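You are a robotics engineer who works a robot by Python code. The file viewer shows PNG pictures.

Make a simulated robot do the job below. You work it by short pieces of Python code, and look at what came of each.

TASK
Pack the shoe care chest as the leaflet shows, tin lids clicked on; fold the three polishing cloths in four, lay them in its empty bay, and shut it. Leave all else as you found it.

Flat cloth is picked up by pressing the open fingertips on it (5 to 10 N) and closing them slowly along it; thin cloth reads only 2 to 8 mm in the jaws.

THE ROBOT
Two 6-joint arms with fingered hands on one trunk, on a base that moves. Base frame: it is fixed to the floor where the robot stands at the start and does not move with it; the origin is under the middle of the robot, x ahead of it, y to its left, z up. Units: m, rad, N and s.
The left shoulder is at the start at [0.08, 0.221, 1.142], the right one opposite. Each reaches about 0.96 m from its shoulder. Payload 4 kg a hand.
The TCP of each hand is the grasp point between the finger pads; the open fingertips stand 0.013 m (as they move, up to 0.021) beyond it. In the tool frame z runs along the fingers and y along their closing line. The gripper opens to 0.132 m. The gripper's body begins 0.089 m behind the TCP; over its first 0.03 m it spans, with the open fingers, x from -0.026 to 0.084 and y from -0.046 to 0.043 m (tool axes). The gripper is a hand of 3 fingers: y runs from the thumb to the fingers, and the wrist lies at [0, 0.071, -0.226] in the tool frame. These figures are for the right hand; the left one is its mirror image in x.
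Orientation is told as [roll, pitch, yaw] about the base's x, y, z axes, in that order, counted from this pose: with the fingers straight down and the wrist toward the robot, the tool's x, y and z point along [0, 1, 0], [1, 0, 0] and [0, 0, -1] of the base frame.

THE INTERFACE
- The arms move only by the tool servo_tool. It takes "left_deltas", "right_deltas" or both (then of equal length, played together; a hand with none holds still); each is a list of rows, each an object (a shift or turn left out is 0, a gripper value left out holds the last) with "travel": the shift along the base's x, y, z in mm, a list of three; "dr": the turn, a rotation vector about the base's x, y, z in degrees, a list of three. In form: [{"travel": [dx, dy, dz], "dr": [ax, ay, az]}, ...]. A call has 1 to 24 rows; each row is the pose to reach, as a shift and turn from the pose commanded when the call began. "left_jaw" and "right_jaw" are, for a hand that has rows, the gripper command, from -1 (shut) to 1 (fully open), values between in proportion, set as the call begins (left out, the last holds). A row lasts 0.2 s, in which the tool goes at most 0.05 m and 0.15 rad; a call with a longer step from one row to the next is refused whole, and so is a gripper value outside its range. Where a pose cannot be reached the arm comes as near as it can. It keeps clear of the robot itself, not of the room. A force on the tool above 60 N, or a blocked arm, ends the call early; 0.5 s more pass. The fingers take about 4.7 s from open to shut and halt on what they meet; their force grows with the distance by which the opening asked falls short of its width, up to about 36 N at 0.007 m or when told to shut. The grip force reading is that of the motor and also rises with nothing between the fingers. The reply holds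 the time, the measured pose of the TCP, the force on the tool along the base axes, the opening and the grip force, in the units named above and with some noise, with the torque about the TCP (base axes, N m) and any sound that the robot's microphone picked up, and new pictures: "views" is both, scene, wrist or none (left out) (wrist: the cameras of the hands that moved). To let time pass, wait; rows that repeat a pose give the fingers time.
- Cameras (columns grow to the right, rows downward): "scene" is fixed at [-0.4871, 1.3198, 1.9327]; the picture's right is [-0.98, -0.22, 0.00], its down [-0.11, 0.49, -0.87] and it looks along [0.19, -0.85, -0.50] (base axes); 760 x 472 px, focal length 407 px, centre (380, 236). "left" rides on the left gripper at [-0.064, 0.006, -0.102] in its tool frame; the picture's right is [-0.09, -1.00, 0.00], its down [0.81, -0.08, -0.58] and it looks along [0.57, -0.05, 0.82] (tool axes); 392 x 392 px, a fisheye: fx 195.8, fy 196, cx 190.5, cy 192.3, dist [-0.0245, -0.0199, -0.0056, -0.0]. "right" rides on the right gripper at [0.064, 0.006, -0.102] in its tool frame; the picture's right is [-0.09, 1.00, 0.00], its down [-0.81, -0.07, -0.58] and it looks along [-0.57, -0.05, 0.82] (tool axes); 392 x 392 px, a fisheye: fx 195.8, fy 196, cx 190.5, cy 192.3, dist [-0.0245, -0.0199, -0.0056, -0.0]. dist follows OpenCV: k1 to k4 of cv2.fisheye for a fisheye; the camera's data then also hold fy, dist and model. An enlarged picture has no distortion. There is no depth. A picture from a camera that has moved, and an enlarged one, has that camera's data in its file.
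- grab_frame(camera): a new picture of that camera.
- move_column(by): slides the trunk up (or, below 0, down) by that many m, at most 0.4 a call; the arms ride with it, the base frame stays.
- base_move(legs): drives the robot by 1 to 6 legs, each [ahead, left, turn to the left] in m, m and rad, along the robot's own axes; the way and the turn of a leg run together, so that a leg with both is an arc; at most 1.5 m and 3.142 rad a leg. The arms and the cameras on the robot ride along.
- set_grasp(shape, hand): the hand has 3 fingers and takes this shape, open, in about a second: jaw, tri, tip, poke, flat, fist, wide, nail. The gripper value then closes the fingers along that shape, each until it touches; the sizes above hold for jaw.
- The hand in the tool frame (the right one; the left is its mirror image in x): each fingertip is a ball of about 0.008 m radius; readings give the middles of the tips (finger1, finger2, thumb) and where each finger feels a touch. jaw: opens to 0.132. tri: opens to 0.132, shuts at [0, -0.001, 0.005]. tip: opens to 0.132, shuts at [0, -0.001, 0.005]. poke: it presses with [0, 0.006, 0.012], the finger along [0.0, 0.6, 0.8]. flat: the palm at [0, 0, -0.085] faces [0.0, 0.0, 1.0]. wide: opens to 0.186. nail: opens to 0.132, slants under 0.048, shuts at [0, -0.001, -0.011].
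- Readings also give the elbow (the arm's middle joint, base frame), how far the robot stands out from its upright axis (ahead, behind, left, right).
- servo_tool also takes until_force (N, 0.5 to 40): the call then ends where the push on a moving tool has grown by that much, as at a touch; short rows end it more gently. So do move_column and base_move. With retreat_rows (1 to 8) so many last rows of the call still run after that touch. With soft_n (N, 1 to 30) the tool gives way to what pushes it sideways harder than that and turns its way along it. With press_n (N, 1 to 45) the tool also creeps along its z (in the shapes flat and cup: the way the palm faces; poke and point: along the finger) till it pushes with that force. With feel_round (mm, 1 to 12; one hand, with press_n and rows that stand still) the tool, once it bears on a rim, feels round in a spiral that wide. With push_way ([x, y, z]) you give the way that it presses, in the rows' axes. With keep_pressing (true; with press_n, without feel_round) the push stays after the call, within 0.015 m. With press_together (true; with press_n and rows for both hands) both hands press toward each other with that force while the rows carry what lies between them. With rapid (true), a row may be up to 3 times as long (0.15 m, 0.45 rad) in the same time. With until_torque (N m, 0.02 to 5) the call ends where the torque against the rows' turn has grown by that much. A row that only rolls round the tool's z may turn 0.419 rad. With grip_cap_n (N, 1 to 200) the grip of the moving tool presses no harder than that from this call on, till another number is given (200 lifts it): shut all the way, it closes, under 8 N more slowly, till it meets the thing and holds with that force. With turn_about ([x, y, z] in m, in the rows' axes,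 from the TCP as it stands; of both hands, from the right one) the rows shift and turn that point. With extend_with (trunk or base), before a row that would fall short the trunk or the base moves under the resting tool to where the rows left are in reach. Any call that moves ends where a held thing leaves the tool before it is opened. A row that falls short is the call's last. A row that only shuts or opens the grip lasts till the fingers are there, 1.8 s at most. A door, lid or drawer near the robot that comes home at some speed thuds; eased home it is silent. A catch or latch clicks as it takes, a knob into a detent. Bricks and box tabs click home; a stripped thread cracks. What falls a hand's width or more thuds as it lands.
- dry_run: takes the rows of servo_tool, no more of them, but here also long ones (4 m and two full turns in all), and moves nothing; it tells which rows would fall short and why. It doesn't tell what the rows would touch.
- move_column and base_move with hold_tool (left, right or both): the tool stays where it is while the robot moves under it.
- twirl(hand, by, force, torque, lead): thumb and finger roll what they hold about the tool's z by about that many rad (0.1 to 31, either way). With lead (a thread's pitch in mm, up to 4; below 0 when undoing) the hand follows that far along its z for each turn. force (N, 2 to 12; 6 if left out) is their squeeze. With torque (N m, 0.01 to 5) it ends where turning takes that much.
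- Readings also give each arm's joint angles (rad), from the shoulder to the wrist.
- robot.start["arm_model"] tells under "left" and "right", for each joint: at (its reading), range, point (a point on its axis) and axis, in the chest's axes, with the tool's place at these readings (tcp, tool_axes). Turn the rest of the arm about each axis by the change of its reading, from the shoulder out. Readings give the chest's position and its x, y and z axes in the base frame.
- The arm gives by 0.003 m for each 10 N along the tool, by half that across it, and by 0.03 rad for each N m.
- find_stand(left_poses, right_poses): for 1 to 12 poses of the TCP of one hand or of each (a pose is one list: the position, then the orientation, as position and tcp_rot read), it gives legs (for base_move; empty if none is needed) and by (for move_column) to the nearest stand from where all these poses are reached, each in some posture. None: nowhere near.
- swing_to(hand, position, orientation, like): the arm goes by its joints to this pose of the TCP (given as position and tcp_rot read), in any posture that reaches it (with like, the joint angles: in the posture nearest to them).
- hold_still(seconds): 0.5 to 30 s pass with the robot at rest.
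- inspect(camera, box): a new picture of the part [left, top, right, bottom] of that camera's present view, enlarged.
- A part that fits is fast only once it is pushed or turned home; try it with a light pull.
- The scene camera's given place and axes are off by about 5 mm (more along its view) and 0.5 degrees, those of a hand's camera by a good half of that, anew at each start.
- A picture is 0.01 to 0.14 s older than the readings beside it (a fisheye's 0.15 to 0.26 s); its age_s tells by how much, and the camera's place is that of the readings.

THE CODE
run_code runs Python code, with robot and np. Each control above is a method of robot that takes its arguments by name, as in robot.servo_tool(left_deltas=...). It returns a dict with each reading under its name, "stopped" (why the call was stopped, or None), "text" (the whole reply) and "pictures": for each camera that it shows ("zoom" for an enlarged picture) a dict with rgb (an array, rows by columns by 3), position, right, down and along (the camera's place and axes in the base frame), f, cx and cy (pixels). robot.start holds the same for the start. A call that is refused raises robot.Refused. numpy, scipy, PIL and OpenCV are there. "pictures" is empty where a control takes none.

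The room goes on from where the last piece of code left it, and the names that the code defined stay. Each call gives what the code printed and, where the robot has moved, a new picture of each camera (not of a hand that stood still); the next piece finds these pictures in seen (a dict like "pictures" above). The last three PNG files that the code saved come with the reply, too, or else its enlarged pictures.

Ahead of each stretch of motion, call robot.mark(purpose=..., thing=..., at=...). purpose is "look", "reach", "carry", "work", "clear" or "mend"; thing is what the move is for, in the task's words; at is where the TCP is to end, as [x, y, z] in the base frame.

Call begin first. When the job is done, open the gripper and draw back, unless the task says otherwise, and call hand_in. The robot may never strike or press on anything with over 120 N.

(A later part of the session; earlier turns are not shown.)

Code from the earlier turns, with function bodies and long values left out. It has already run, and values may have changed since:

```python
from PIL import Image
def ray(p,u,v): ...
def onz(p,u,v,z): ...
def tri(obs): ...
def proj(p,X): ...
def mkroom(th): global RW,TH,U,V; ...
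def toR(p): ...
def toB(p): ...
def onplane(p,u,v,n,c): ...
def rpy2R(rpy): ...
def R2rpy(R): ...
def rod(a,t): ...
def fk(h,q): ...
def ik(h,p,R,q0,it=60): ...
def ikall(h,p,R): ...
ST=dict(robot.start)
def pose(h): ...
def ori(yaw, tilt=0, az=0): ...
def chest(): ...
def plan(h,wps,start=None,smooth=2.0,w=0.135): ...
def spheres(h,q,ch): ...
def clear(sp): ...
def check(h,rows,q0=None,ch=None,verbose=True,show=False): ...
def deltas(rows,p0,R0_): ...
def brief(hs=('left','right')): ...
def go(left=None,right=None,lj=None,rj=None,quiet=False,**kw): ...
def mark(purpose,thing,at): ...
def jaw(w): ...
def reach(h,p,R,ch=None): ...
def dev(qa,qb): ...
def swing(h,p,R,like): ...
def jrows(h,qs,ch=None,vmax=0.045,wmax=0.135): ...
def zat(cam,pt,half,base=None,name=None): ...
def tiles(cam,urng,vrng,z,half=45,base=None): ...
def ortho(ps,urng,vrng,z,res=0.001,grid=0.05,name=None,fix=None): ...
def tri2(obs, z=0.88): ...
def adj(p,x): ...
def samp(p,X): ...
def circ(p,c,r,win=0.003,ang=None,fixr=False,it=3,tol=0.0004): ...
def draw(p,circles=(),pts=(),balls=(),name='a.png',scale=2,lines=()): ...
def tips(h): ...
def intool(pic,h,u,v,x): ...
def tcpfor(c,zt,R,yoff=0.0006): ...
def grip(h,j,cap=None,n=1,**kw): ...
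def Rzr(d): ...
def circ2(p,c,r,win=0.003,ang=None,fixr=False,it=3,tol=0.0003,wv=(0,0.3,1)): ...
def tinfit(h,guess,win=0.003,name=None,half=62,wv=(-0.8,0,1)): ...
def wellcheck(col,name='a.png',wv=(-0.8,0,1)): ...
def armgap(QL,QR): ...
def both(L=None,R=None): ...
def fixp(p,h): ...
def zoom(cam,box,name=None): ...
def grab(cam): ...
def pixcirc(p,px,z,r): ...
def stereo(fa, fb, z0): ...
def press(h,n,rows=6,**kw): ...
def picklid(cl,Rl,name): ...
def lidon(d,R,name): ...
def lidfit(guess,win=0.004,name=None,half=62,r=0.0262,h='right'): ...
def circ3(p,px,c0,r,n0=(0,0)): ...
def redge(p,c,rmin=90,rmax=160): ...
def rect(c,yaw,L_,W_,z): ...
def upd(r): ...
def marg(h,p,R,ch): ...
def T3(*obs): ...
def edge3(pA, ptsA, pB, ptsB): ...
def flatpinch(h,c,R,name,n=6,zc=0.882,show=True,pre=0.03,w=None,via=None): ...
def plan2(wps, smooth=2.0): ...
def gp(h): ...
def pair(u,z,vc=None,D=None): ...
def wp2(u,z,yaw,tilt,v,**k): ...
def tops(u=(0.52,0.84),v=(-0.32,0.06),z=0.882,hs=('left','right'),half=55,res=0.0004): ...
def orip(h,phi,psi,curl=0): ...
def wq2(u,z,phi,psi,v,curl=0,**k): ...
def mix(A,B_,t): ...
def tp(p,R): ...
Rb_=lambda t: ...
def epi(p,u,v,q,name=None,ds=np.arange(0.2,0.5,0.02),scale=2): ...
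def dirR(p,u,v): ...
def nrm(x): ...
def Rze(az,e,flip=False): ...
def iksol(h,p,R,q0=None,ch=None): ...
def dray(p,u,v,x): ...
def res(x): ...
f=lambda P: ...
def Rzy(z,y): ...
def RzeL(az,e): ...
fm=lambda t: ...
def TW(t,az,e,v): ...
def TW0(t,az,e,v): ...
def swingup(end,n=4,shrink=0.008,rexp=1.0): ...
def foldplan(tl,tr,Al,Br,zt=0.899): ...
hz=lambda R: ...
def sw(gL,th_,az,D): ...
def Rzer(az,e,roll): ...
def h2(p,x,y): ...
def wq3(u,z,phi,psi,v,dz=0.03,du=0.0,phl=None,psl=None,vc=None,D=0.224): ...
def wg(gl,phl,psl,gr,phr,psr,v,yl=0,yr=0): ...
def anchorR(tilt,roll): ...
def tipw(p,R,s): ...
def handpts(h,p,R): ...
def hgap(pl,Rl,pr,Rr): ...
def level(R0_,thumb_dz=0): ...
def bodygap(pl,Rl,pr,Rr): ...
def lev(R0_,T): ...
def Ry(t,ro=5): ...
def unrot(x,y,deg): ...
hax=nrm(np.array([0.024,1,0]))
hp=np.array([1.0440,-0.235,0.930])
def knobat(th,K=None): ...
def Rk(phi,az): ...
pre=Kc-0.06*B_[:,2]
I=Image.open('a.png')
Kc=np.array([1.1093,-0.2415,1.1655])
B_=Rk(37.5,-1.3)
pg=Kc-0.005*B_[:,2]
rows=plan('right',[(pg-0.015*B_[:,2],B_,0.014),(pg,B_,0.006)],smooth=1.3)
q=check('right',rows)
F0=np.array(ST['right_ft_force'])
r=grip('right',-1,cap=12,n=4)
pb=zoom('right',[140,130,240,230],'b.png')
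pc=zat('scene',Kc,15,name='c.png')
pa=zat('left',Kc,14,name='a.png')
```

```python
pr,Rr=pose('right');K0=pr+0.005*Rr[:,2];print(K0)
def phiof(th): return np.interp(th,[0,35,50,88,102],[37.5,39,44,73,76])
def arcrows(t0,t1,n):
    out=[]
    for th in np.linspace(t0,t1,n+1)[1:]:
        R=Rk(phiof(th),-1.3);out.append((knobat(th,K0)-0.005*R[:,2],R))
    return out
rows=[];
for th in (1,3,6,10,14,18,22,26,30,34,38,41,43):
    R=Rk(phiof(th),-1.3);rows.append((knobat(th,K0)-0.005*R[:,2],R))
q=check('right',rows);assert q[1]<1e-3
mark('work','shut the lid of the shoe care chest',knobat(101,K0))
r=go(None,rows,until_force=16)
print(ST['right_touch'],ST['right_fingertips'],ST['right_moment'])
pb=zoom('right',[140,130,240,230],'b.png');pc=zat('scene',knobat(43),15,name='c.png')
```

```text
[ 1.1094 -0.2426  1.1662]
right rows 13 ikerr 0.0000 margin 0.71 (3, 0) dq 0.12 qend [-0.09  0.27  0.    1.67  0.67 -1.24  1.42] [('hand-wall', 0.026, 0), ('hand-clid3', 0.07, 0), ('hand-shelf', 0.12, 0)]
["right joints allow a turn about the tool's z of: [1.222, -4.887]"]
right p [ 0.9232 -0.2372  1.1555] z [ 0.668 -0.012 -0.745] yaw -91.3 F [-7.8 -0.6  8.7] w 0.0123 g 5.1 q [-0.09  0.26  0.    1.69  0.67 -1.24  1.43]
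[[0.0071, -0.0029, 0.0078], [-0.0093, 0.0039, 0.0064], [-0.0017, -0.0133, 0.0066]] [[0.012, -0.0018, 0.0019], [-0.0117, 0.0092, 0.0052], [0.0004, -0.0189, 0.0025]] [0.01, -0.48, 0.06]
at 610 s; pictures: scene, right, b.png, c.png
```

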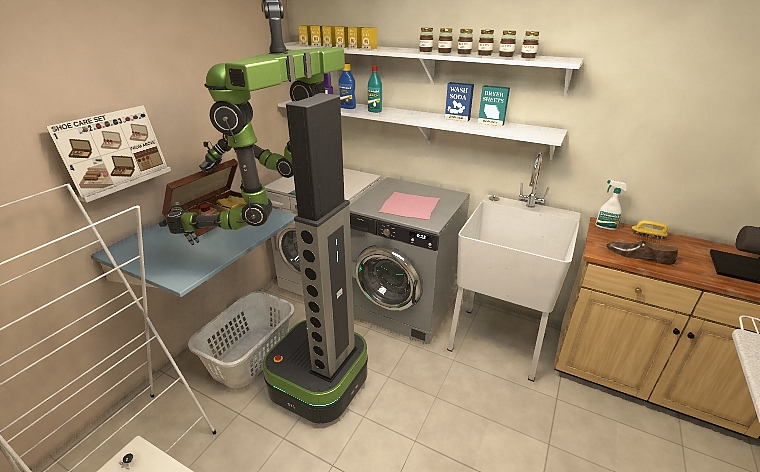

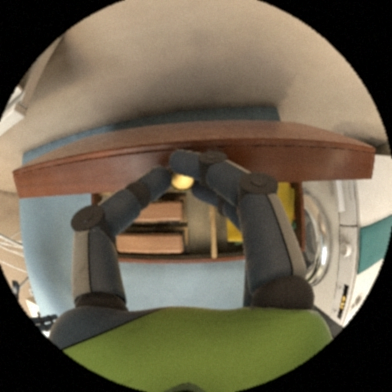

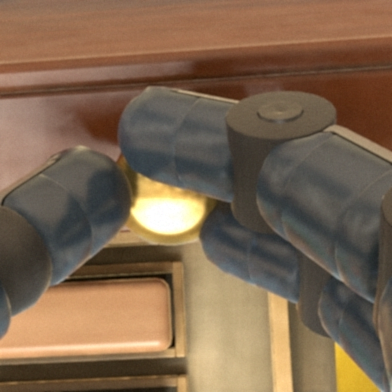

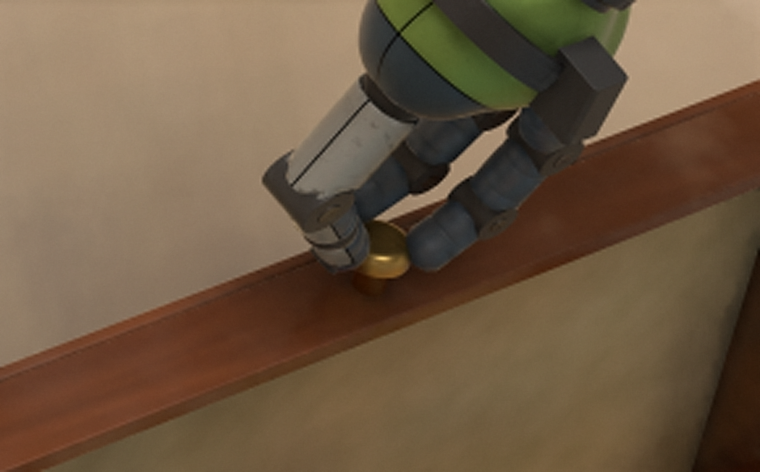

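```python
print(hp,hax,K0)
print(pose('right'))
print(ST['text'] if 'text' in ST else ST.keys())
```

```text
[ 1.044 -0.235  0.93 ] [0.024  0.9997 0.    ] [ 1.1094 -0.2426  1.1662]
(array([ 0.9232, -0.2372,  1.1555]), array([[ 0.7443, -0.022 ,  0.6675],
       [-0.0184, -0.9998, -0.0124],
       [ 0.6676, -0.003 , -0.7445]]))
time: 609.8
left_position: [0.7298, -0.1126, 1.0304]
left_tcp_rot: [0.328, 0.728, 2.471]
left_ft_force: [1.4, 0.7, -2.6]
left_moment: [-0.35, -0.14, -0.23]
left_width: 0.1846
left_gripper_force: 0.1
left_shape: wide
left_fingertips: [[-0.0123, 0.1011, -0.0123], [0.0118, 0.0995, -0.0126], [-0.0002, -0.1035, -0.0152]]
left_joint angles: [0.454, -0.192, 0.0, 1.689, 1.478, -1.098, 1.792]
left_elbow: [0.2901, 0.004, 1.206]
right_position: [0.8269, -0.4742, 1.1555]
right_tcp_rot: [0.731, 0.003, -1.862]
right_ft_force: [-7.7, 1.5, 8.7]
right_moment: [0.01, -0.48, 0.06]
right_width: 0.0123
right_gripper_force: 5.1
right_shape: jaw
right_fingertips: [[0.012, -0.0018, 0.0019], [-0.0117, 0.0092, 0.0052], [0.0004, -0.0189, 0.0025]]
right_touch: [[0.0071, -0.0029, 0.0078], [-0.0093, 0.0039, 0.0064], [-0.0017, -0.0133, 0.0066]]
right_joint angles: [-0.089, 0.264, 0.0, 1.693, 0.668, -1.244, 1.426]
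right_elbow: [0.337, -0.44, 1.229]
right joints allow a turn about the tool's z of: [1.222, -4.887]
trunk travel left (down, up): [-0.834, 0.006]
robot x, y, heading: [0.189, -0.1824, -0.271]
stands out: [0.72, 0.29, 0.41, 0.3]
chest position: [0.1865, -0.1805, 1.5812]
chest axes: [[0.9633, -0.2684, 0.0004], [0.2684, 0.9633, -0.0004], [-0.0003, 0.0005, 1.0]]
at 610 s; pictures: none, as the robot has not moved
```

```python
from PIL import Image
s=grab('scene');Image.fromarray(s['rgb']).save('s.png')
zat('left',(0.92,-0.237,1.05),110,name='l.png')
r_=grab('right');Image.fromarray(r_['rgb']).resize((784,784)).save('r.png')
for th in [43,50,60,70,80,90,95,100,102]:
    k=knobat(th,K0);print(th,k,np.linalg.norm((k-hp)[[0,2]]),phiof(th))
```

```text
43 [ 0.9307 -0.2383  1.1475] 0.24523302598937025 41.666666666666664
50 [ 0.9051 -0.2377  1.1321] 0.24524057601222052 44.0
60 [ 0.8721 -0.2369  1.1049] 0.24524800882544176 51.631578947368425
70 [ 0.8444 -0.2362  1.0724] 0.24525228552802586 59.26315789473684
80 [ 0.8227 -0.2357  1.0356] 0.2452543682488593 66.89473684210526
90 [ 0.8077 -0.2354  0.9956] 0.24525516090230015 73.42857142857143
95 [ 0.8029 -0.2352  0.9748] 0.2452553039064525 74.5
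100 [ 0.7999 -0.2352  0.9536] 0.24525536514165105 75.57142857142857
102 [ 0.7992 -0.2352  0.945 ] 0.24525537608423154 76.0
at 610 s; pictures: s.png, l.png, r.png
```

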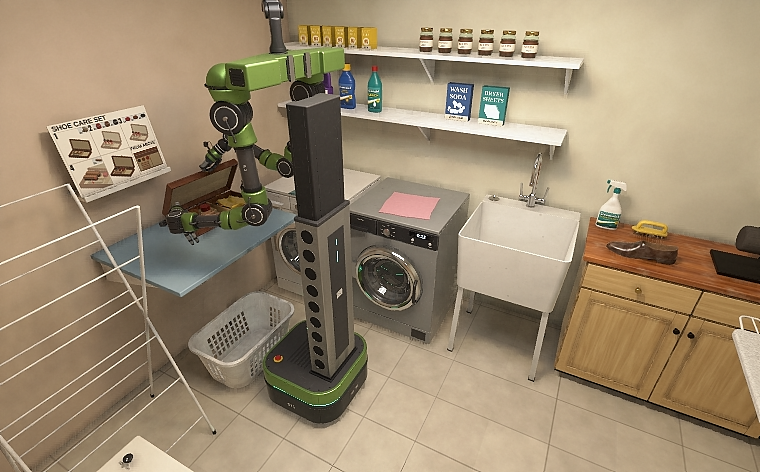

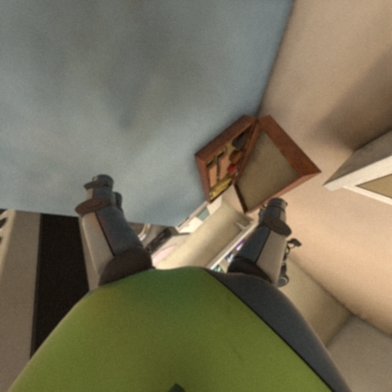

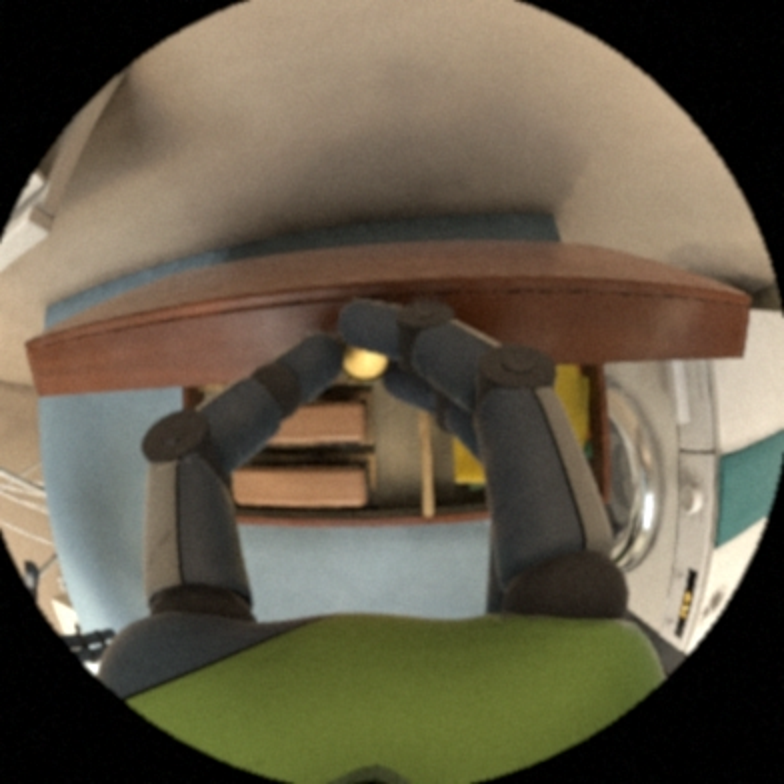

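```python
kt=np.array([-0.003,-0.005,0.012])
p,R=pose('right');K1=p+R@kt;th1=43.
def arc2(K,ta,tb,n,dr=0.):
    out=[]
    for i,th in enumerate(np.linspace(ta,tb,n+1)[1:]):
        k=hp+rod(hax,-np.radians(th-ta))@(K-hp)
        rad=(k-hp)-hax*((k-hp)@hax);rad/=np.linalg.norm(rad)
        k=k+rad*dr*min(1,(i+1)/max(1,n/2))
        R=Rk(phiof(th),-1.3);out.append((k-R@kt,R))
    return out
def radial():
    p,R=pose('right');k=p+R@kt;rad=(k-hp)-hax*((k-hp)@hax);L=np.linalg.norm(rad);rad/=L
    F=toR(np.array(ST['right_ft_force']))-np.array([-3,-1,-1.6]);tan=np.cross(rad,hax)
    print('k',k,'L %.4f'%L,'elev %.1f'%np.degrees(np.arctan2(rad[2],-rad[0])),'Frad %.1f Ftan %.1f'%(F@rad,F@tan),'tan',tan.round(2));print(ST['right_fingertips'],ST['right_touch'])
radial()
rows=arc2(K1,43,68,10,0.0012)
check('right',rows)
mark('work','chest lid',(0.795,-0.232,0.953))
r=go(None,rows)
radial()
```

```text
k [ 0.9291 -0.2323  1.1446] L 0.2434 elev 61.8 Frad 11.4 Ftan -0.6 tan [-0.88  0.02 -0.47]
[[0.012, -0.0018, 0.0019], [-0.0117, 0.0092, 0.0052], [0.0004, -0.0189, 0.0025]] [[0.0071, -0.0029, 0.0078], [-0.0093, 0.0039, 0.0064], [-0.0017, -0.0133, 0.0066]]
right rows 10 ikerr 0.0000 margin 0.76 (3, 6) dq 0.07 qend [-0.13 -0.1   0.    1.78  0.83 -0.82  1.02] [('hand-shelf', 0.179, 0), ('hand-clid3', 0.189, 0), ('hand-leaf', 0.192, 0)]
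["right joints allow a turn about the tool's z of: [0.873, -5.061]"]
right p [ 0.8378 -0.2335  1.0824] z [ 0.842 -0.021 -0.539] yaw -91.3 F [-11.1   1.8   4.3] w 0.0122 g 10.6 q [-0.14 -0.11  0.    1.79  0.82 -0.81  1.03]
k [ 0.8464 -0.2287  1.0734] L 0.2442 elev 36.0 Frad 10.1 Ftan 0.0 tan [-0.59  0.01 -0.81]
[[0.012, -0.0018, 0.0019], [-0.0117, 0.0092, 0.0052], [-0.0005, -0.0176, 0.0022]] [[0.0065, -0.0032, 0.01], [-0.0092, 0.0053, 0.0061], [-0.0017, -0.0118, 0.0056]]
at 612 s; pictures: scene, right
```

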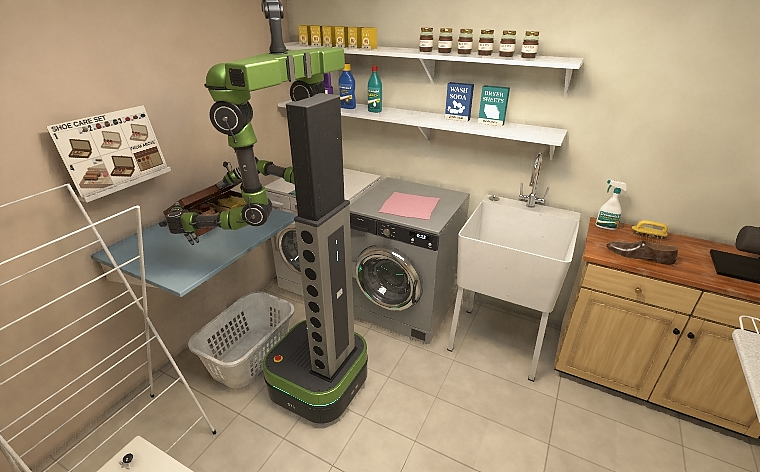

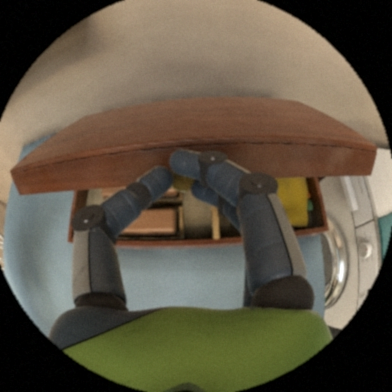

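```python
p,R=pose('right');K2=p+R@kt
rows=arc2(K2,68,93,10,0.001)
check('right',rows)
r=go(None,rows)
radial()
zat('left',(0.88,-0.237,0.95),60,name='l.png')
r_=grab('right');Image.fromarray(r_['rgb']).resize((784,784)).save('r.png')
```

```text
right rows 10 ikerr 0.0000 margin 0.81 (3, 0) dq 0.18 qend [-0.17 -0.18  0.    1.37  1.81 -0.53 -0.21] [('wrist-table', 0.09, 9), ('hand-table', 0.092, 9), ('hand-chest', 0.125, 9)]
["right joints allow a turn about the tool's z of: [0.698, -4.887]"]
right p [ 0.7914 -0.232   0.9802] z [ 0.959 -0.019 -0.282] yaw -91.1 F [-12.7   4.6  -0.5] w 0.0101 g 10.5 q [-0.18 -0.19  0.    1.38  1.8  -0.52 -0.2 ]
k [ 0.8022 -0.2272  0.9739] L 0.2459 elev 10.3 Frad 9.8 Ftan 0.7 tan [-0.18  0.   -0.98]
[[0.0121, 0.0006, 0.0046], [-0.0117, 0.0092, 0.0052], [-0.0004, -0.0176, 0.003]] [[0.0054, -0.0015, 0.0073], [-0.0091, 0.0045, 0.0079], [-0.0008, -0.0132, 0.0058]]
at 615 s; pictures: scene, right, l.png, r.png
```

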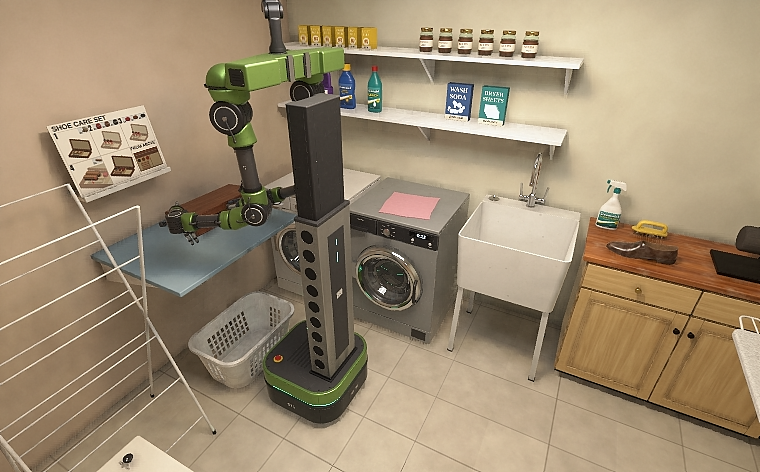

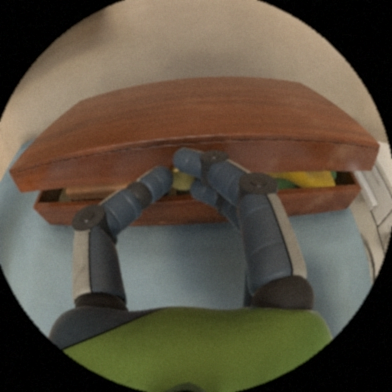

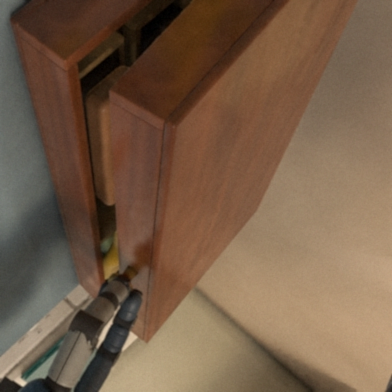

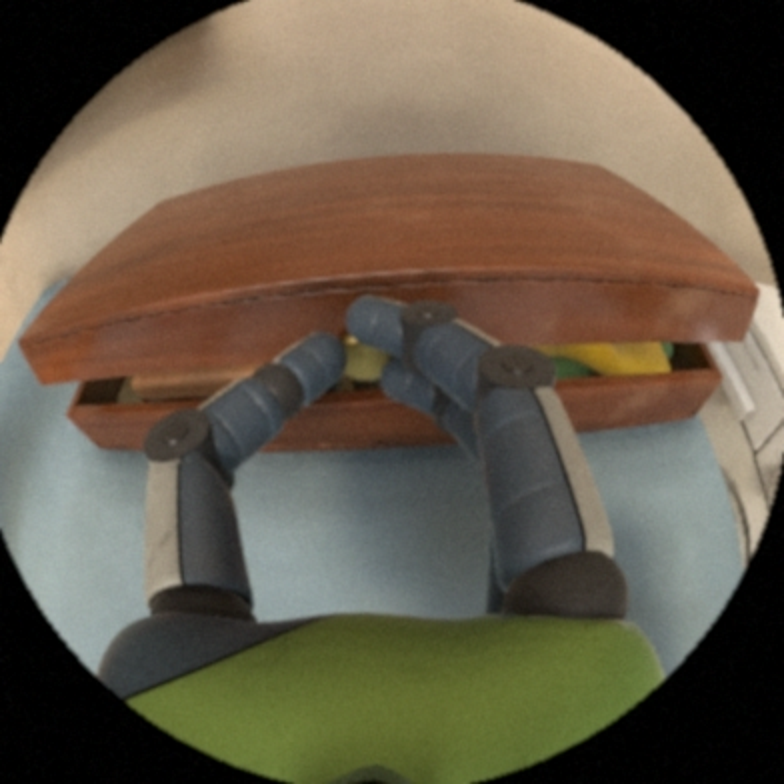

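```python
p,R=pose('right');K3=p+R@kt
rows=arc2(K3,93,100.6,8,0.0012)
rows=[(q+np.array([0,0.0008,0])*min(1,(i+1)/3),Rr) for i,(q,Rr) in enumerate(rows)]
check('right',rows);print(rows[-1][0])
r=go(None,rows,until_force=6)
radial()
zat('left',(0.86,-0.2,0.93),60,name='l.png')
r_=grab('right');Image.fromarray(r_['rgb']).resize((784,784)).save('r.png')
```

```text
right rows 8 ikerr 0.0000 margin 0.79 (4, 7) dq 0.07 qend [-0.18 -0.14  0.    1.19  2.07 -0.58 -0.51] [('wrist-table', 0.052, 7), ('hand-table', 0.053, 7), ('fore-table', 0.106, 7)]
[ 0.7863 -0.2311  0.9475]
STOPPED: stopped in row 8 (right hand): the force on the tool changed by as much as was asked; the commanded pose now lies on the row's line, as far along as the tool got
["right joints allow a turn about the tool's z of: [0.698, -4.887]", 'heard: thud', "stopped in row 8 (right hand): the force on the tool changed by as much as was asked; the commanded pose now lies on the row's line, as far along as the tool got"]
right p [ 0.787  -0.2317  0.9497] z [ 0.97  -0.024 -0.242] yaw -91.5 F [-6.4 -0.   3.1] w 0.0118 g 4.9 q [-0.19 -0.15  0.    1.21  2.08 -0.57 -0.52]
k [ 0.798  -0.227   0.9439] L 0.2465 elev 3.2 Frad 3.7 Ftan -4.5 tan [-0.06  0.   -1.  ]
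[[0.0119, 0.0028, 0.0045], [-0.0117, 0.0092, 0.0052], [0.0004, -0.0185, 0.0028]] [[0.006, 0.0006, 0.008], [-0.0078, 0.0035, 0.0078], [-0.0012, -0.0124, 0.0061]]
at 618 s; pictures: scene, right, l.png, r.png
```

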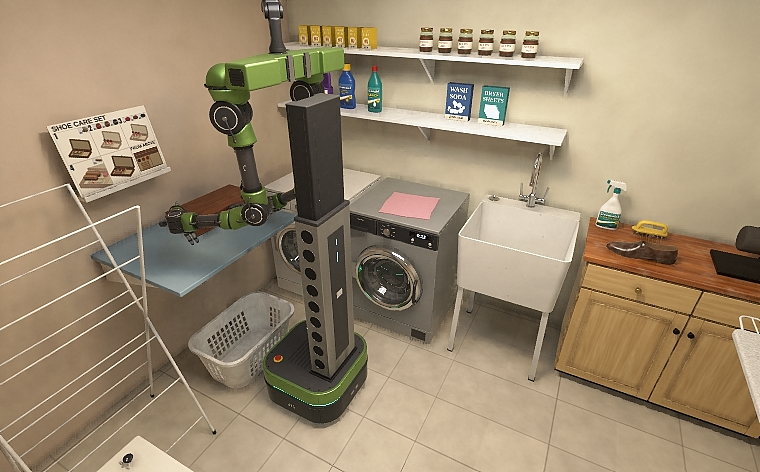

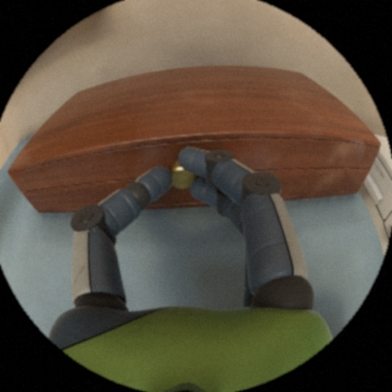

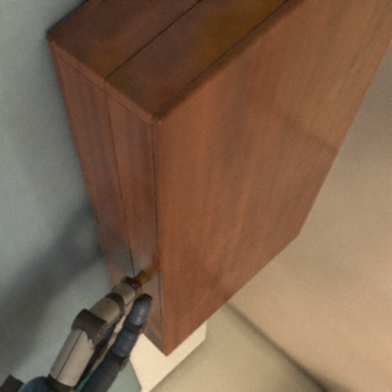

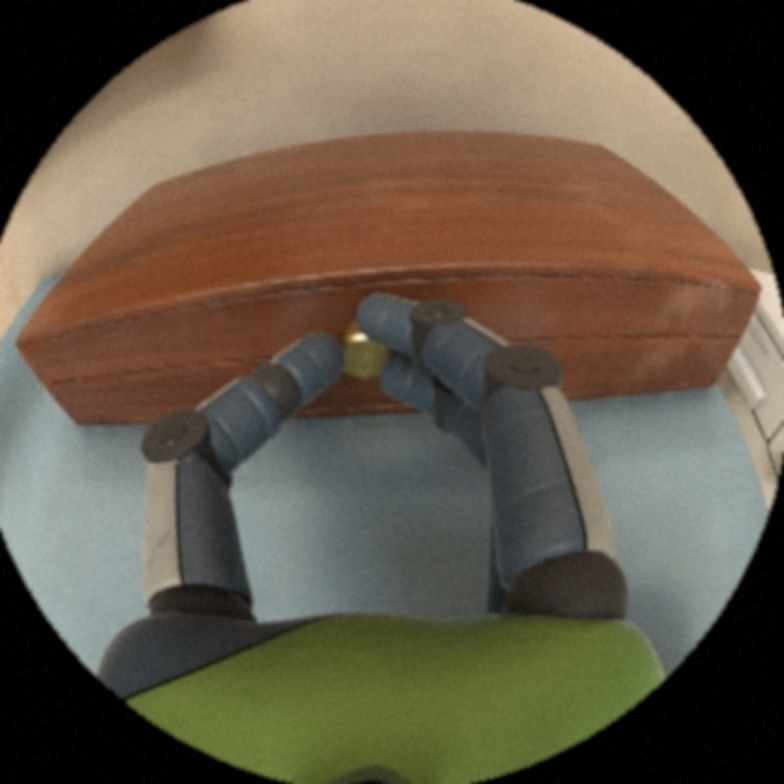

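```python
p,R=pose('right')
pe=np.array([0.665,-0.235,1.05])
w=[(p+np.array([-0.001,0,0.0008]),R,0.01,3),(p-0.035*R[:,2],R,0.015),(pe,Rk(62,-1.3),0.035)]
rows=plan('right',w,smooth=1.5)
q,e,m,Q=check('right',rows)
print(np.round(Q,2))
```

```text
right rows 11 ikerr 0.0000 margin 0.58 (3, 10) dq 0.35 qend [-0.28 -0.56  0.    1.98  1.07 -0.5   0.71] [('wrist-table', 0.053, 0), ('hand-table', 0.055, 0), ('fore-table', 0.106, 0)]
[[-0.19 -0.14  0.    1.2   2.08 -0.57 -0.52]
 [-0.19 -0.14  0.    1.2   2.08 -0.57 -0.52]
 [-0.19 -0.14  0.    1.2   2.08 -0.57 -0.52]
 [-0.19 -0.15  0.    1.21  2.08 -0.57 -0.52]
 [-0.2  -0.19  0.    1.25  2.08 -0.56 -0.51]
 [-0.21 -0.23  0.    1.31  2.07 -0.54 -0.49]
 [-0.23 -0.3   0.    1.45  1.93 -0.49 -0.32]
 [-0.24 -0.4   0.    1.64  1.64 -0.45  0.02]
 [-0.25 -0.48  0.    1.8   1.37 -0.45  0.34]
 [-0.27 -0.54  0.    1.94  1.13 -0.48  0.63]
 [-0.28 -0.56  0.    1.98  1.07 -0.5   0.71]]
at 618 s; pictures: none, as the robot has not moved
```

```python
mark('clear','shoe care chest',pe)
r=go(None,rows,rj=1)
print(ST['right_fingertips'],ST['right_touch'])
r_=grab('right');Image.fromarray(r_['rgb']).resize((784,784)).save('r.png')
zat('right',(0.83,-0.36,0.93),50,base=r_,name='r2.png')
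zat('left',(0.88,-0.2,0.93),60,name='l.png')
```

```text
["right joints allow a turn about the tool's z of: [0.349, -5.411]"]
right p [ 0.6676 -0.2355  1.0491] z [ 0.883 -0.023 -0.47 ] yaw -91.4 F [-3.4 -0.4 -2.1] w 0.1309 g 0.1 q [-0.28 -0.56  0.    1.98  1.06 -0.49  0.72]
[[0.0115, 0.0731, 0.0051], [-0.0124, 0.0736, 0.0048], [0.0002, -0.0753, 0.0041]] None
at 623 s; pictures: scene, right, r.png, r2.png, l.png
```

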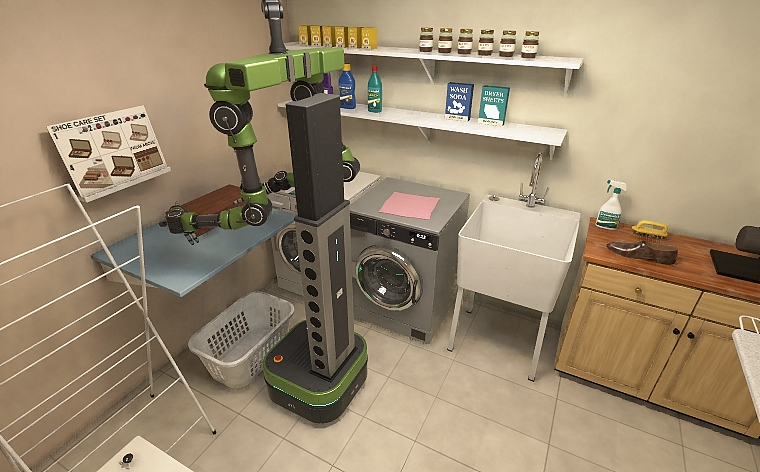

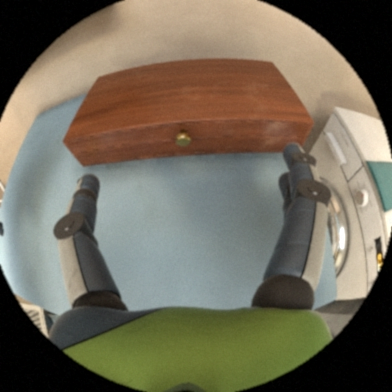

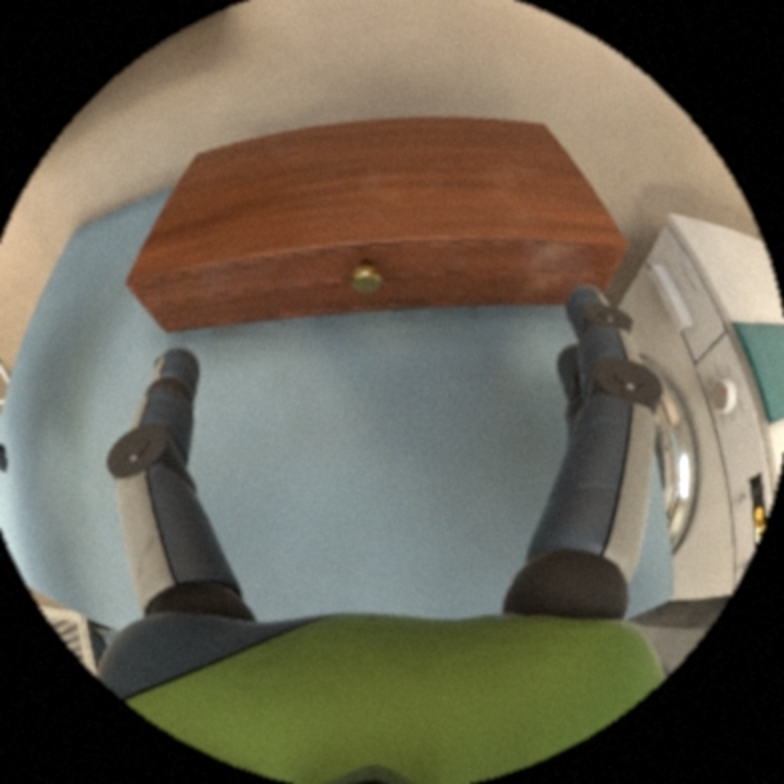

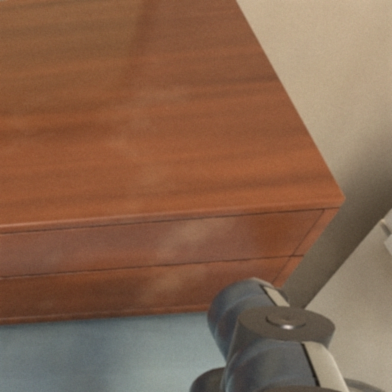

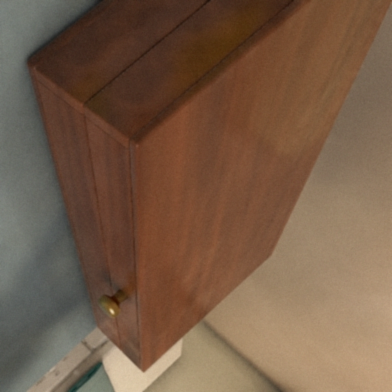

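```python
s=grab('scene');s0=robot.start['pictures']['scene']['rgb']
Image.fromarray(np.concatenate([s0,s['rgb']],0)).save('cmp.png')
zoom('scene',[30,100,190,200],'leaf.png')
for nm,(x,y) in dict(FL=(168/2,331/2),TFL=(127/2,283/2),TFR=(628/2,243/2)).items():
    pass
import cv2
im=cv2.resize(r_['rgb'],(784,784)).copy()
for P in [(0.817,-0.019,0.881),(0.817,-0.449,0.881),(0.817,-0.019,0.961),(0.817,-0.449,0.961),(1.04,-0.019,0.961),(1.04,-0.449,0.961)]:
    u,v=proj(r_,toB(np.array(P)))[0];cv2.circle(im,(int(2*u),int(2*v)),4,(0,255,0),1)
Image.fromarray(im).save('ov.png')
```

```text
at 623 s; pictures: cmp.png, leaf.png, ov.png
```

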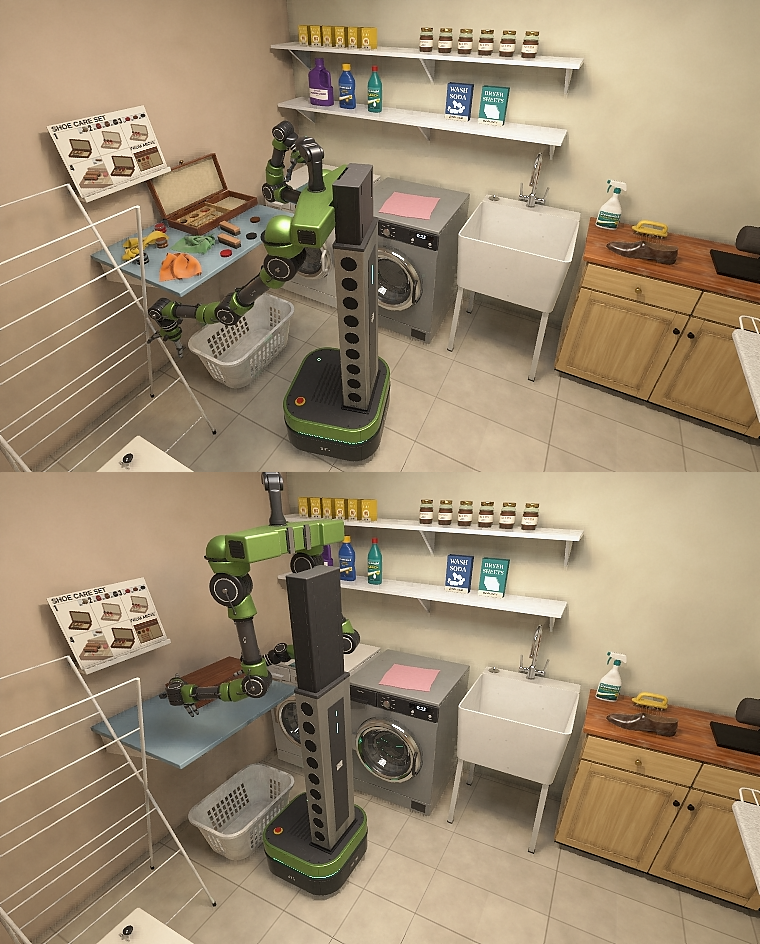

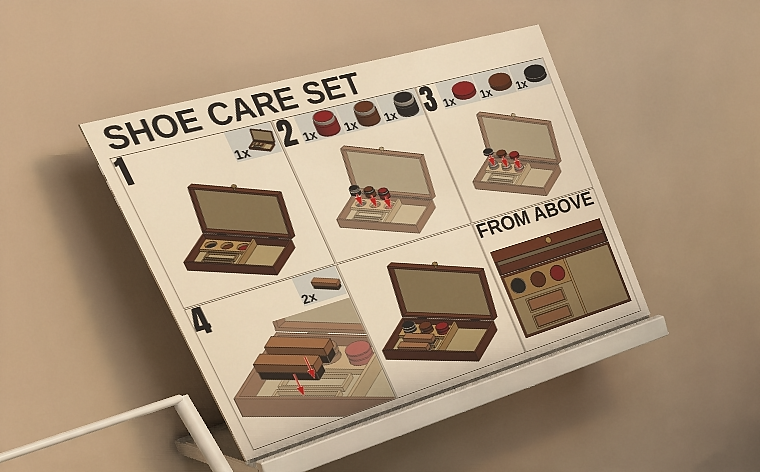

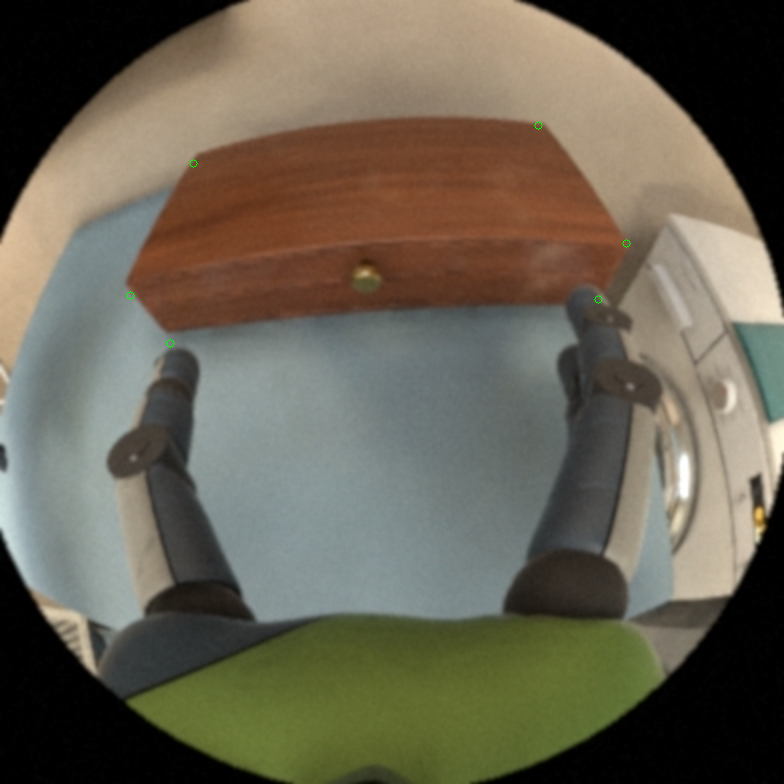

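Request:
hand_in()

```text
Handed in.
```

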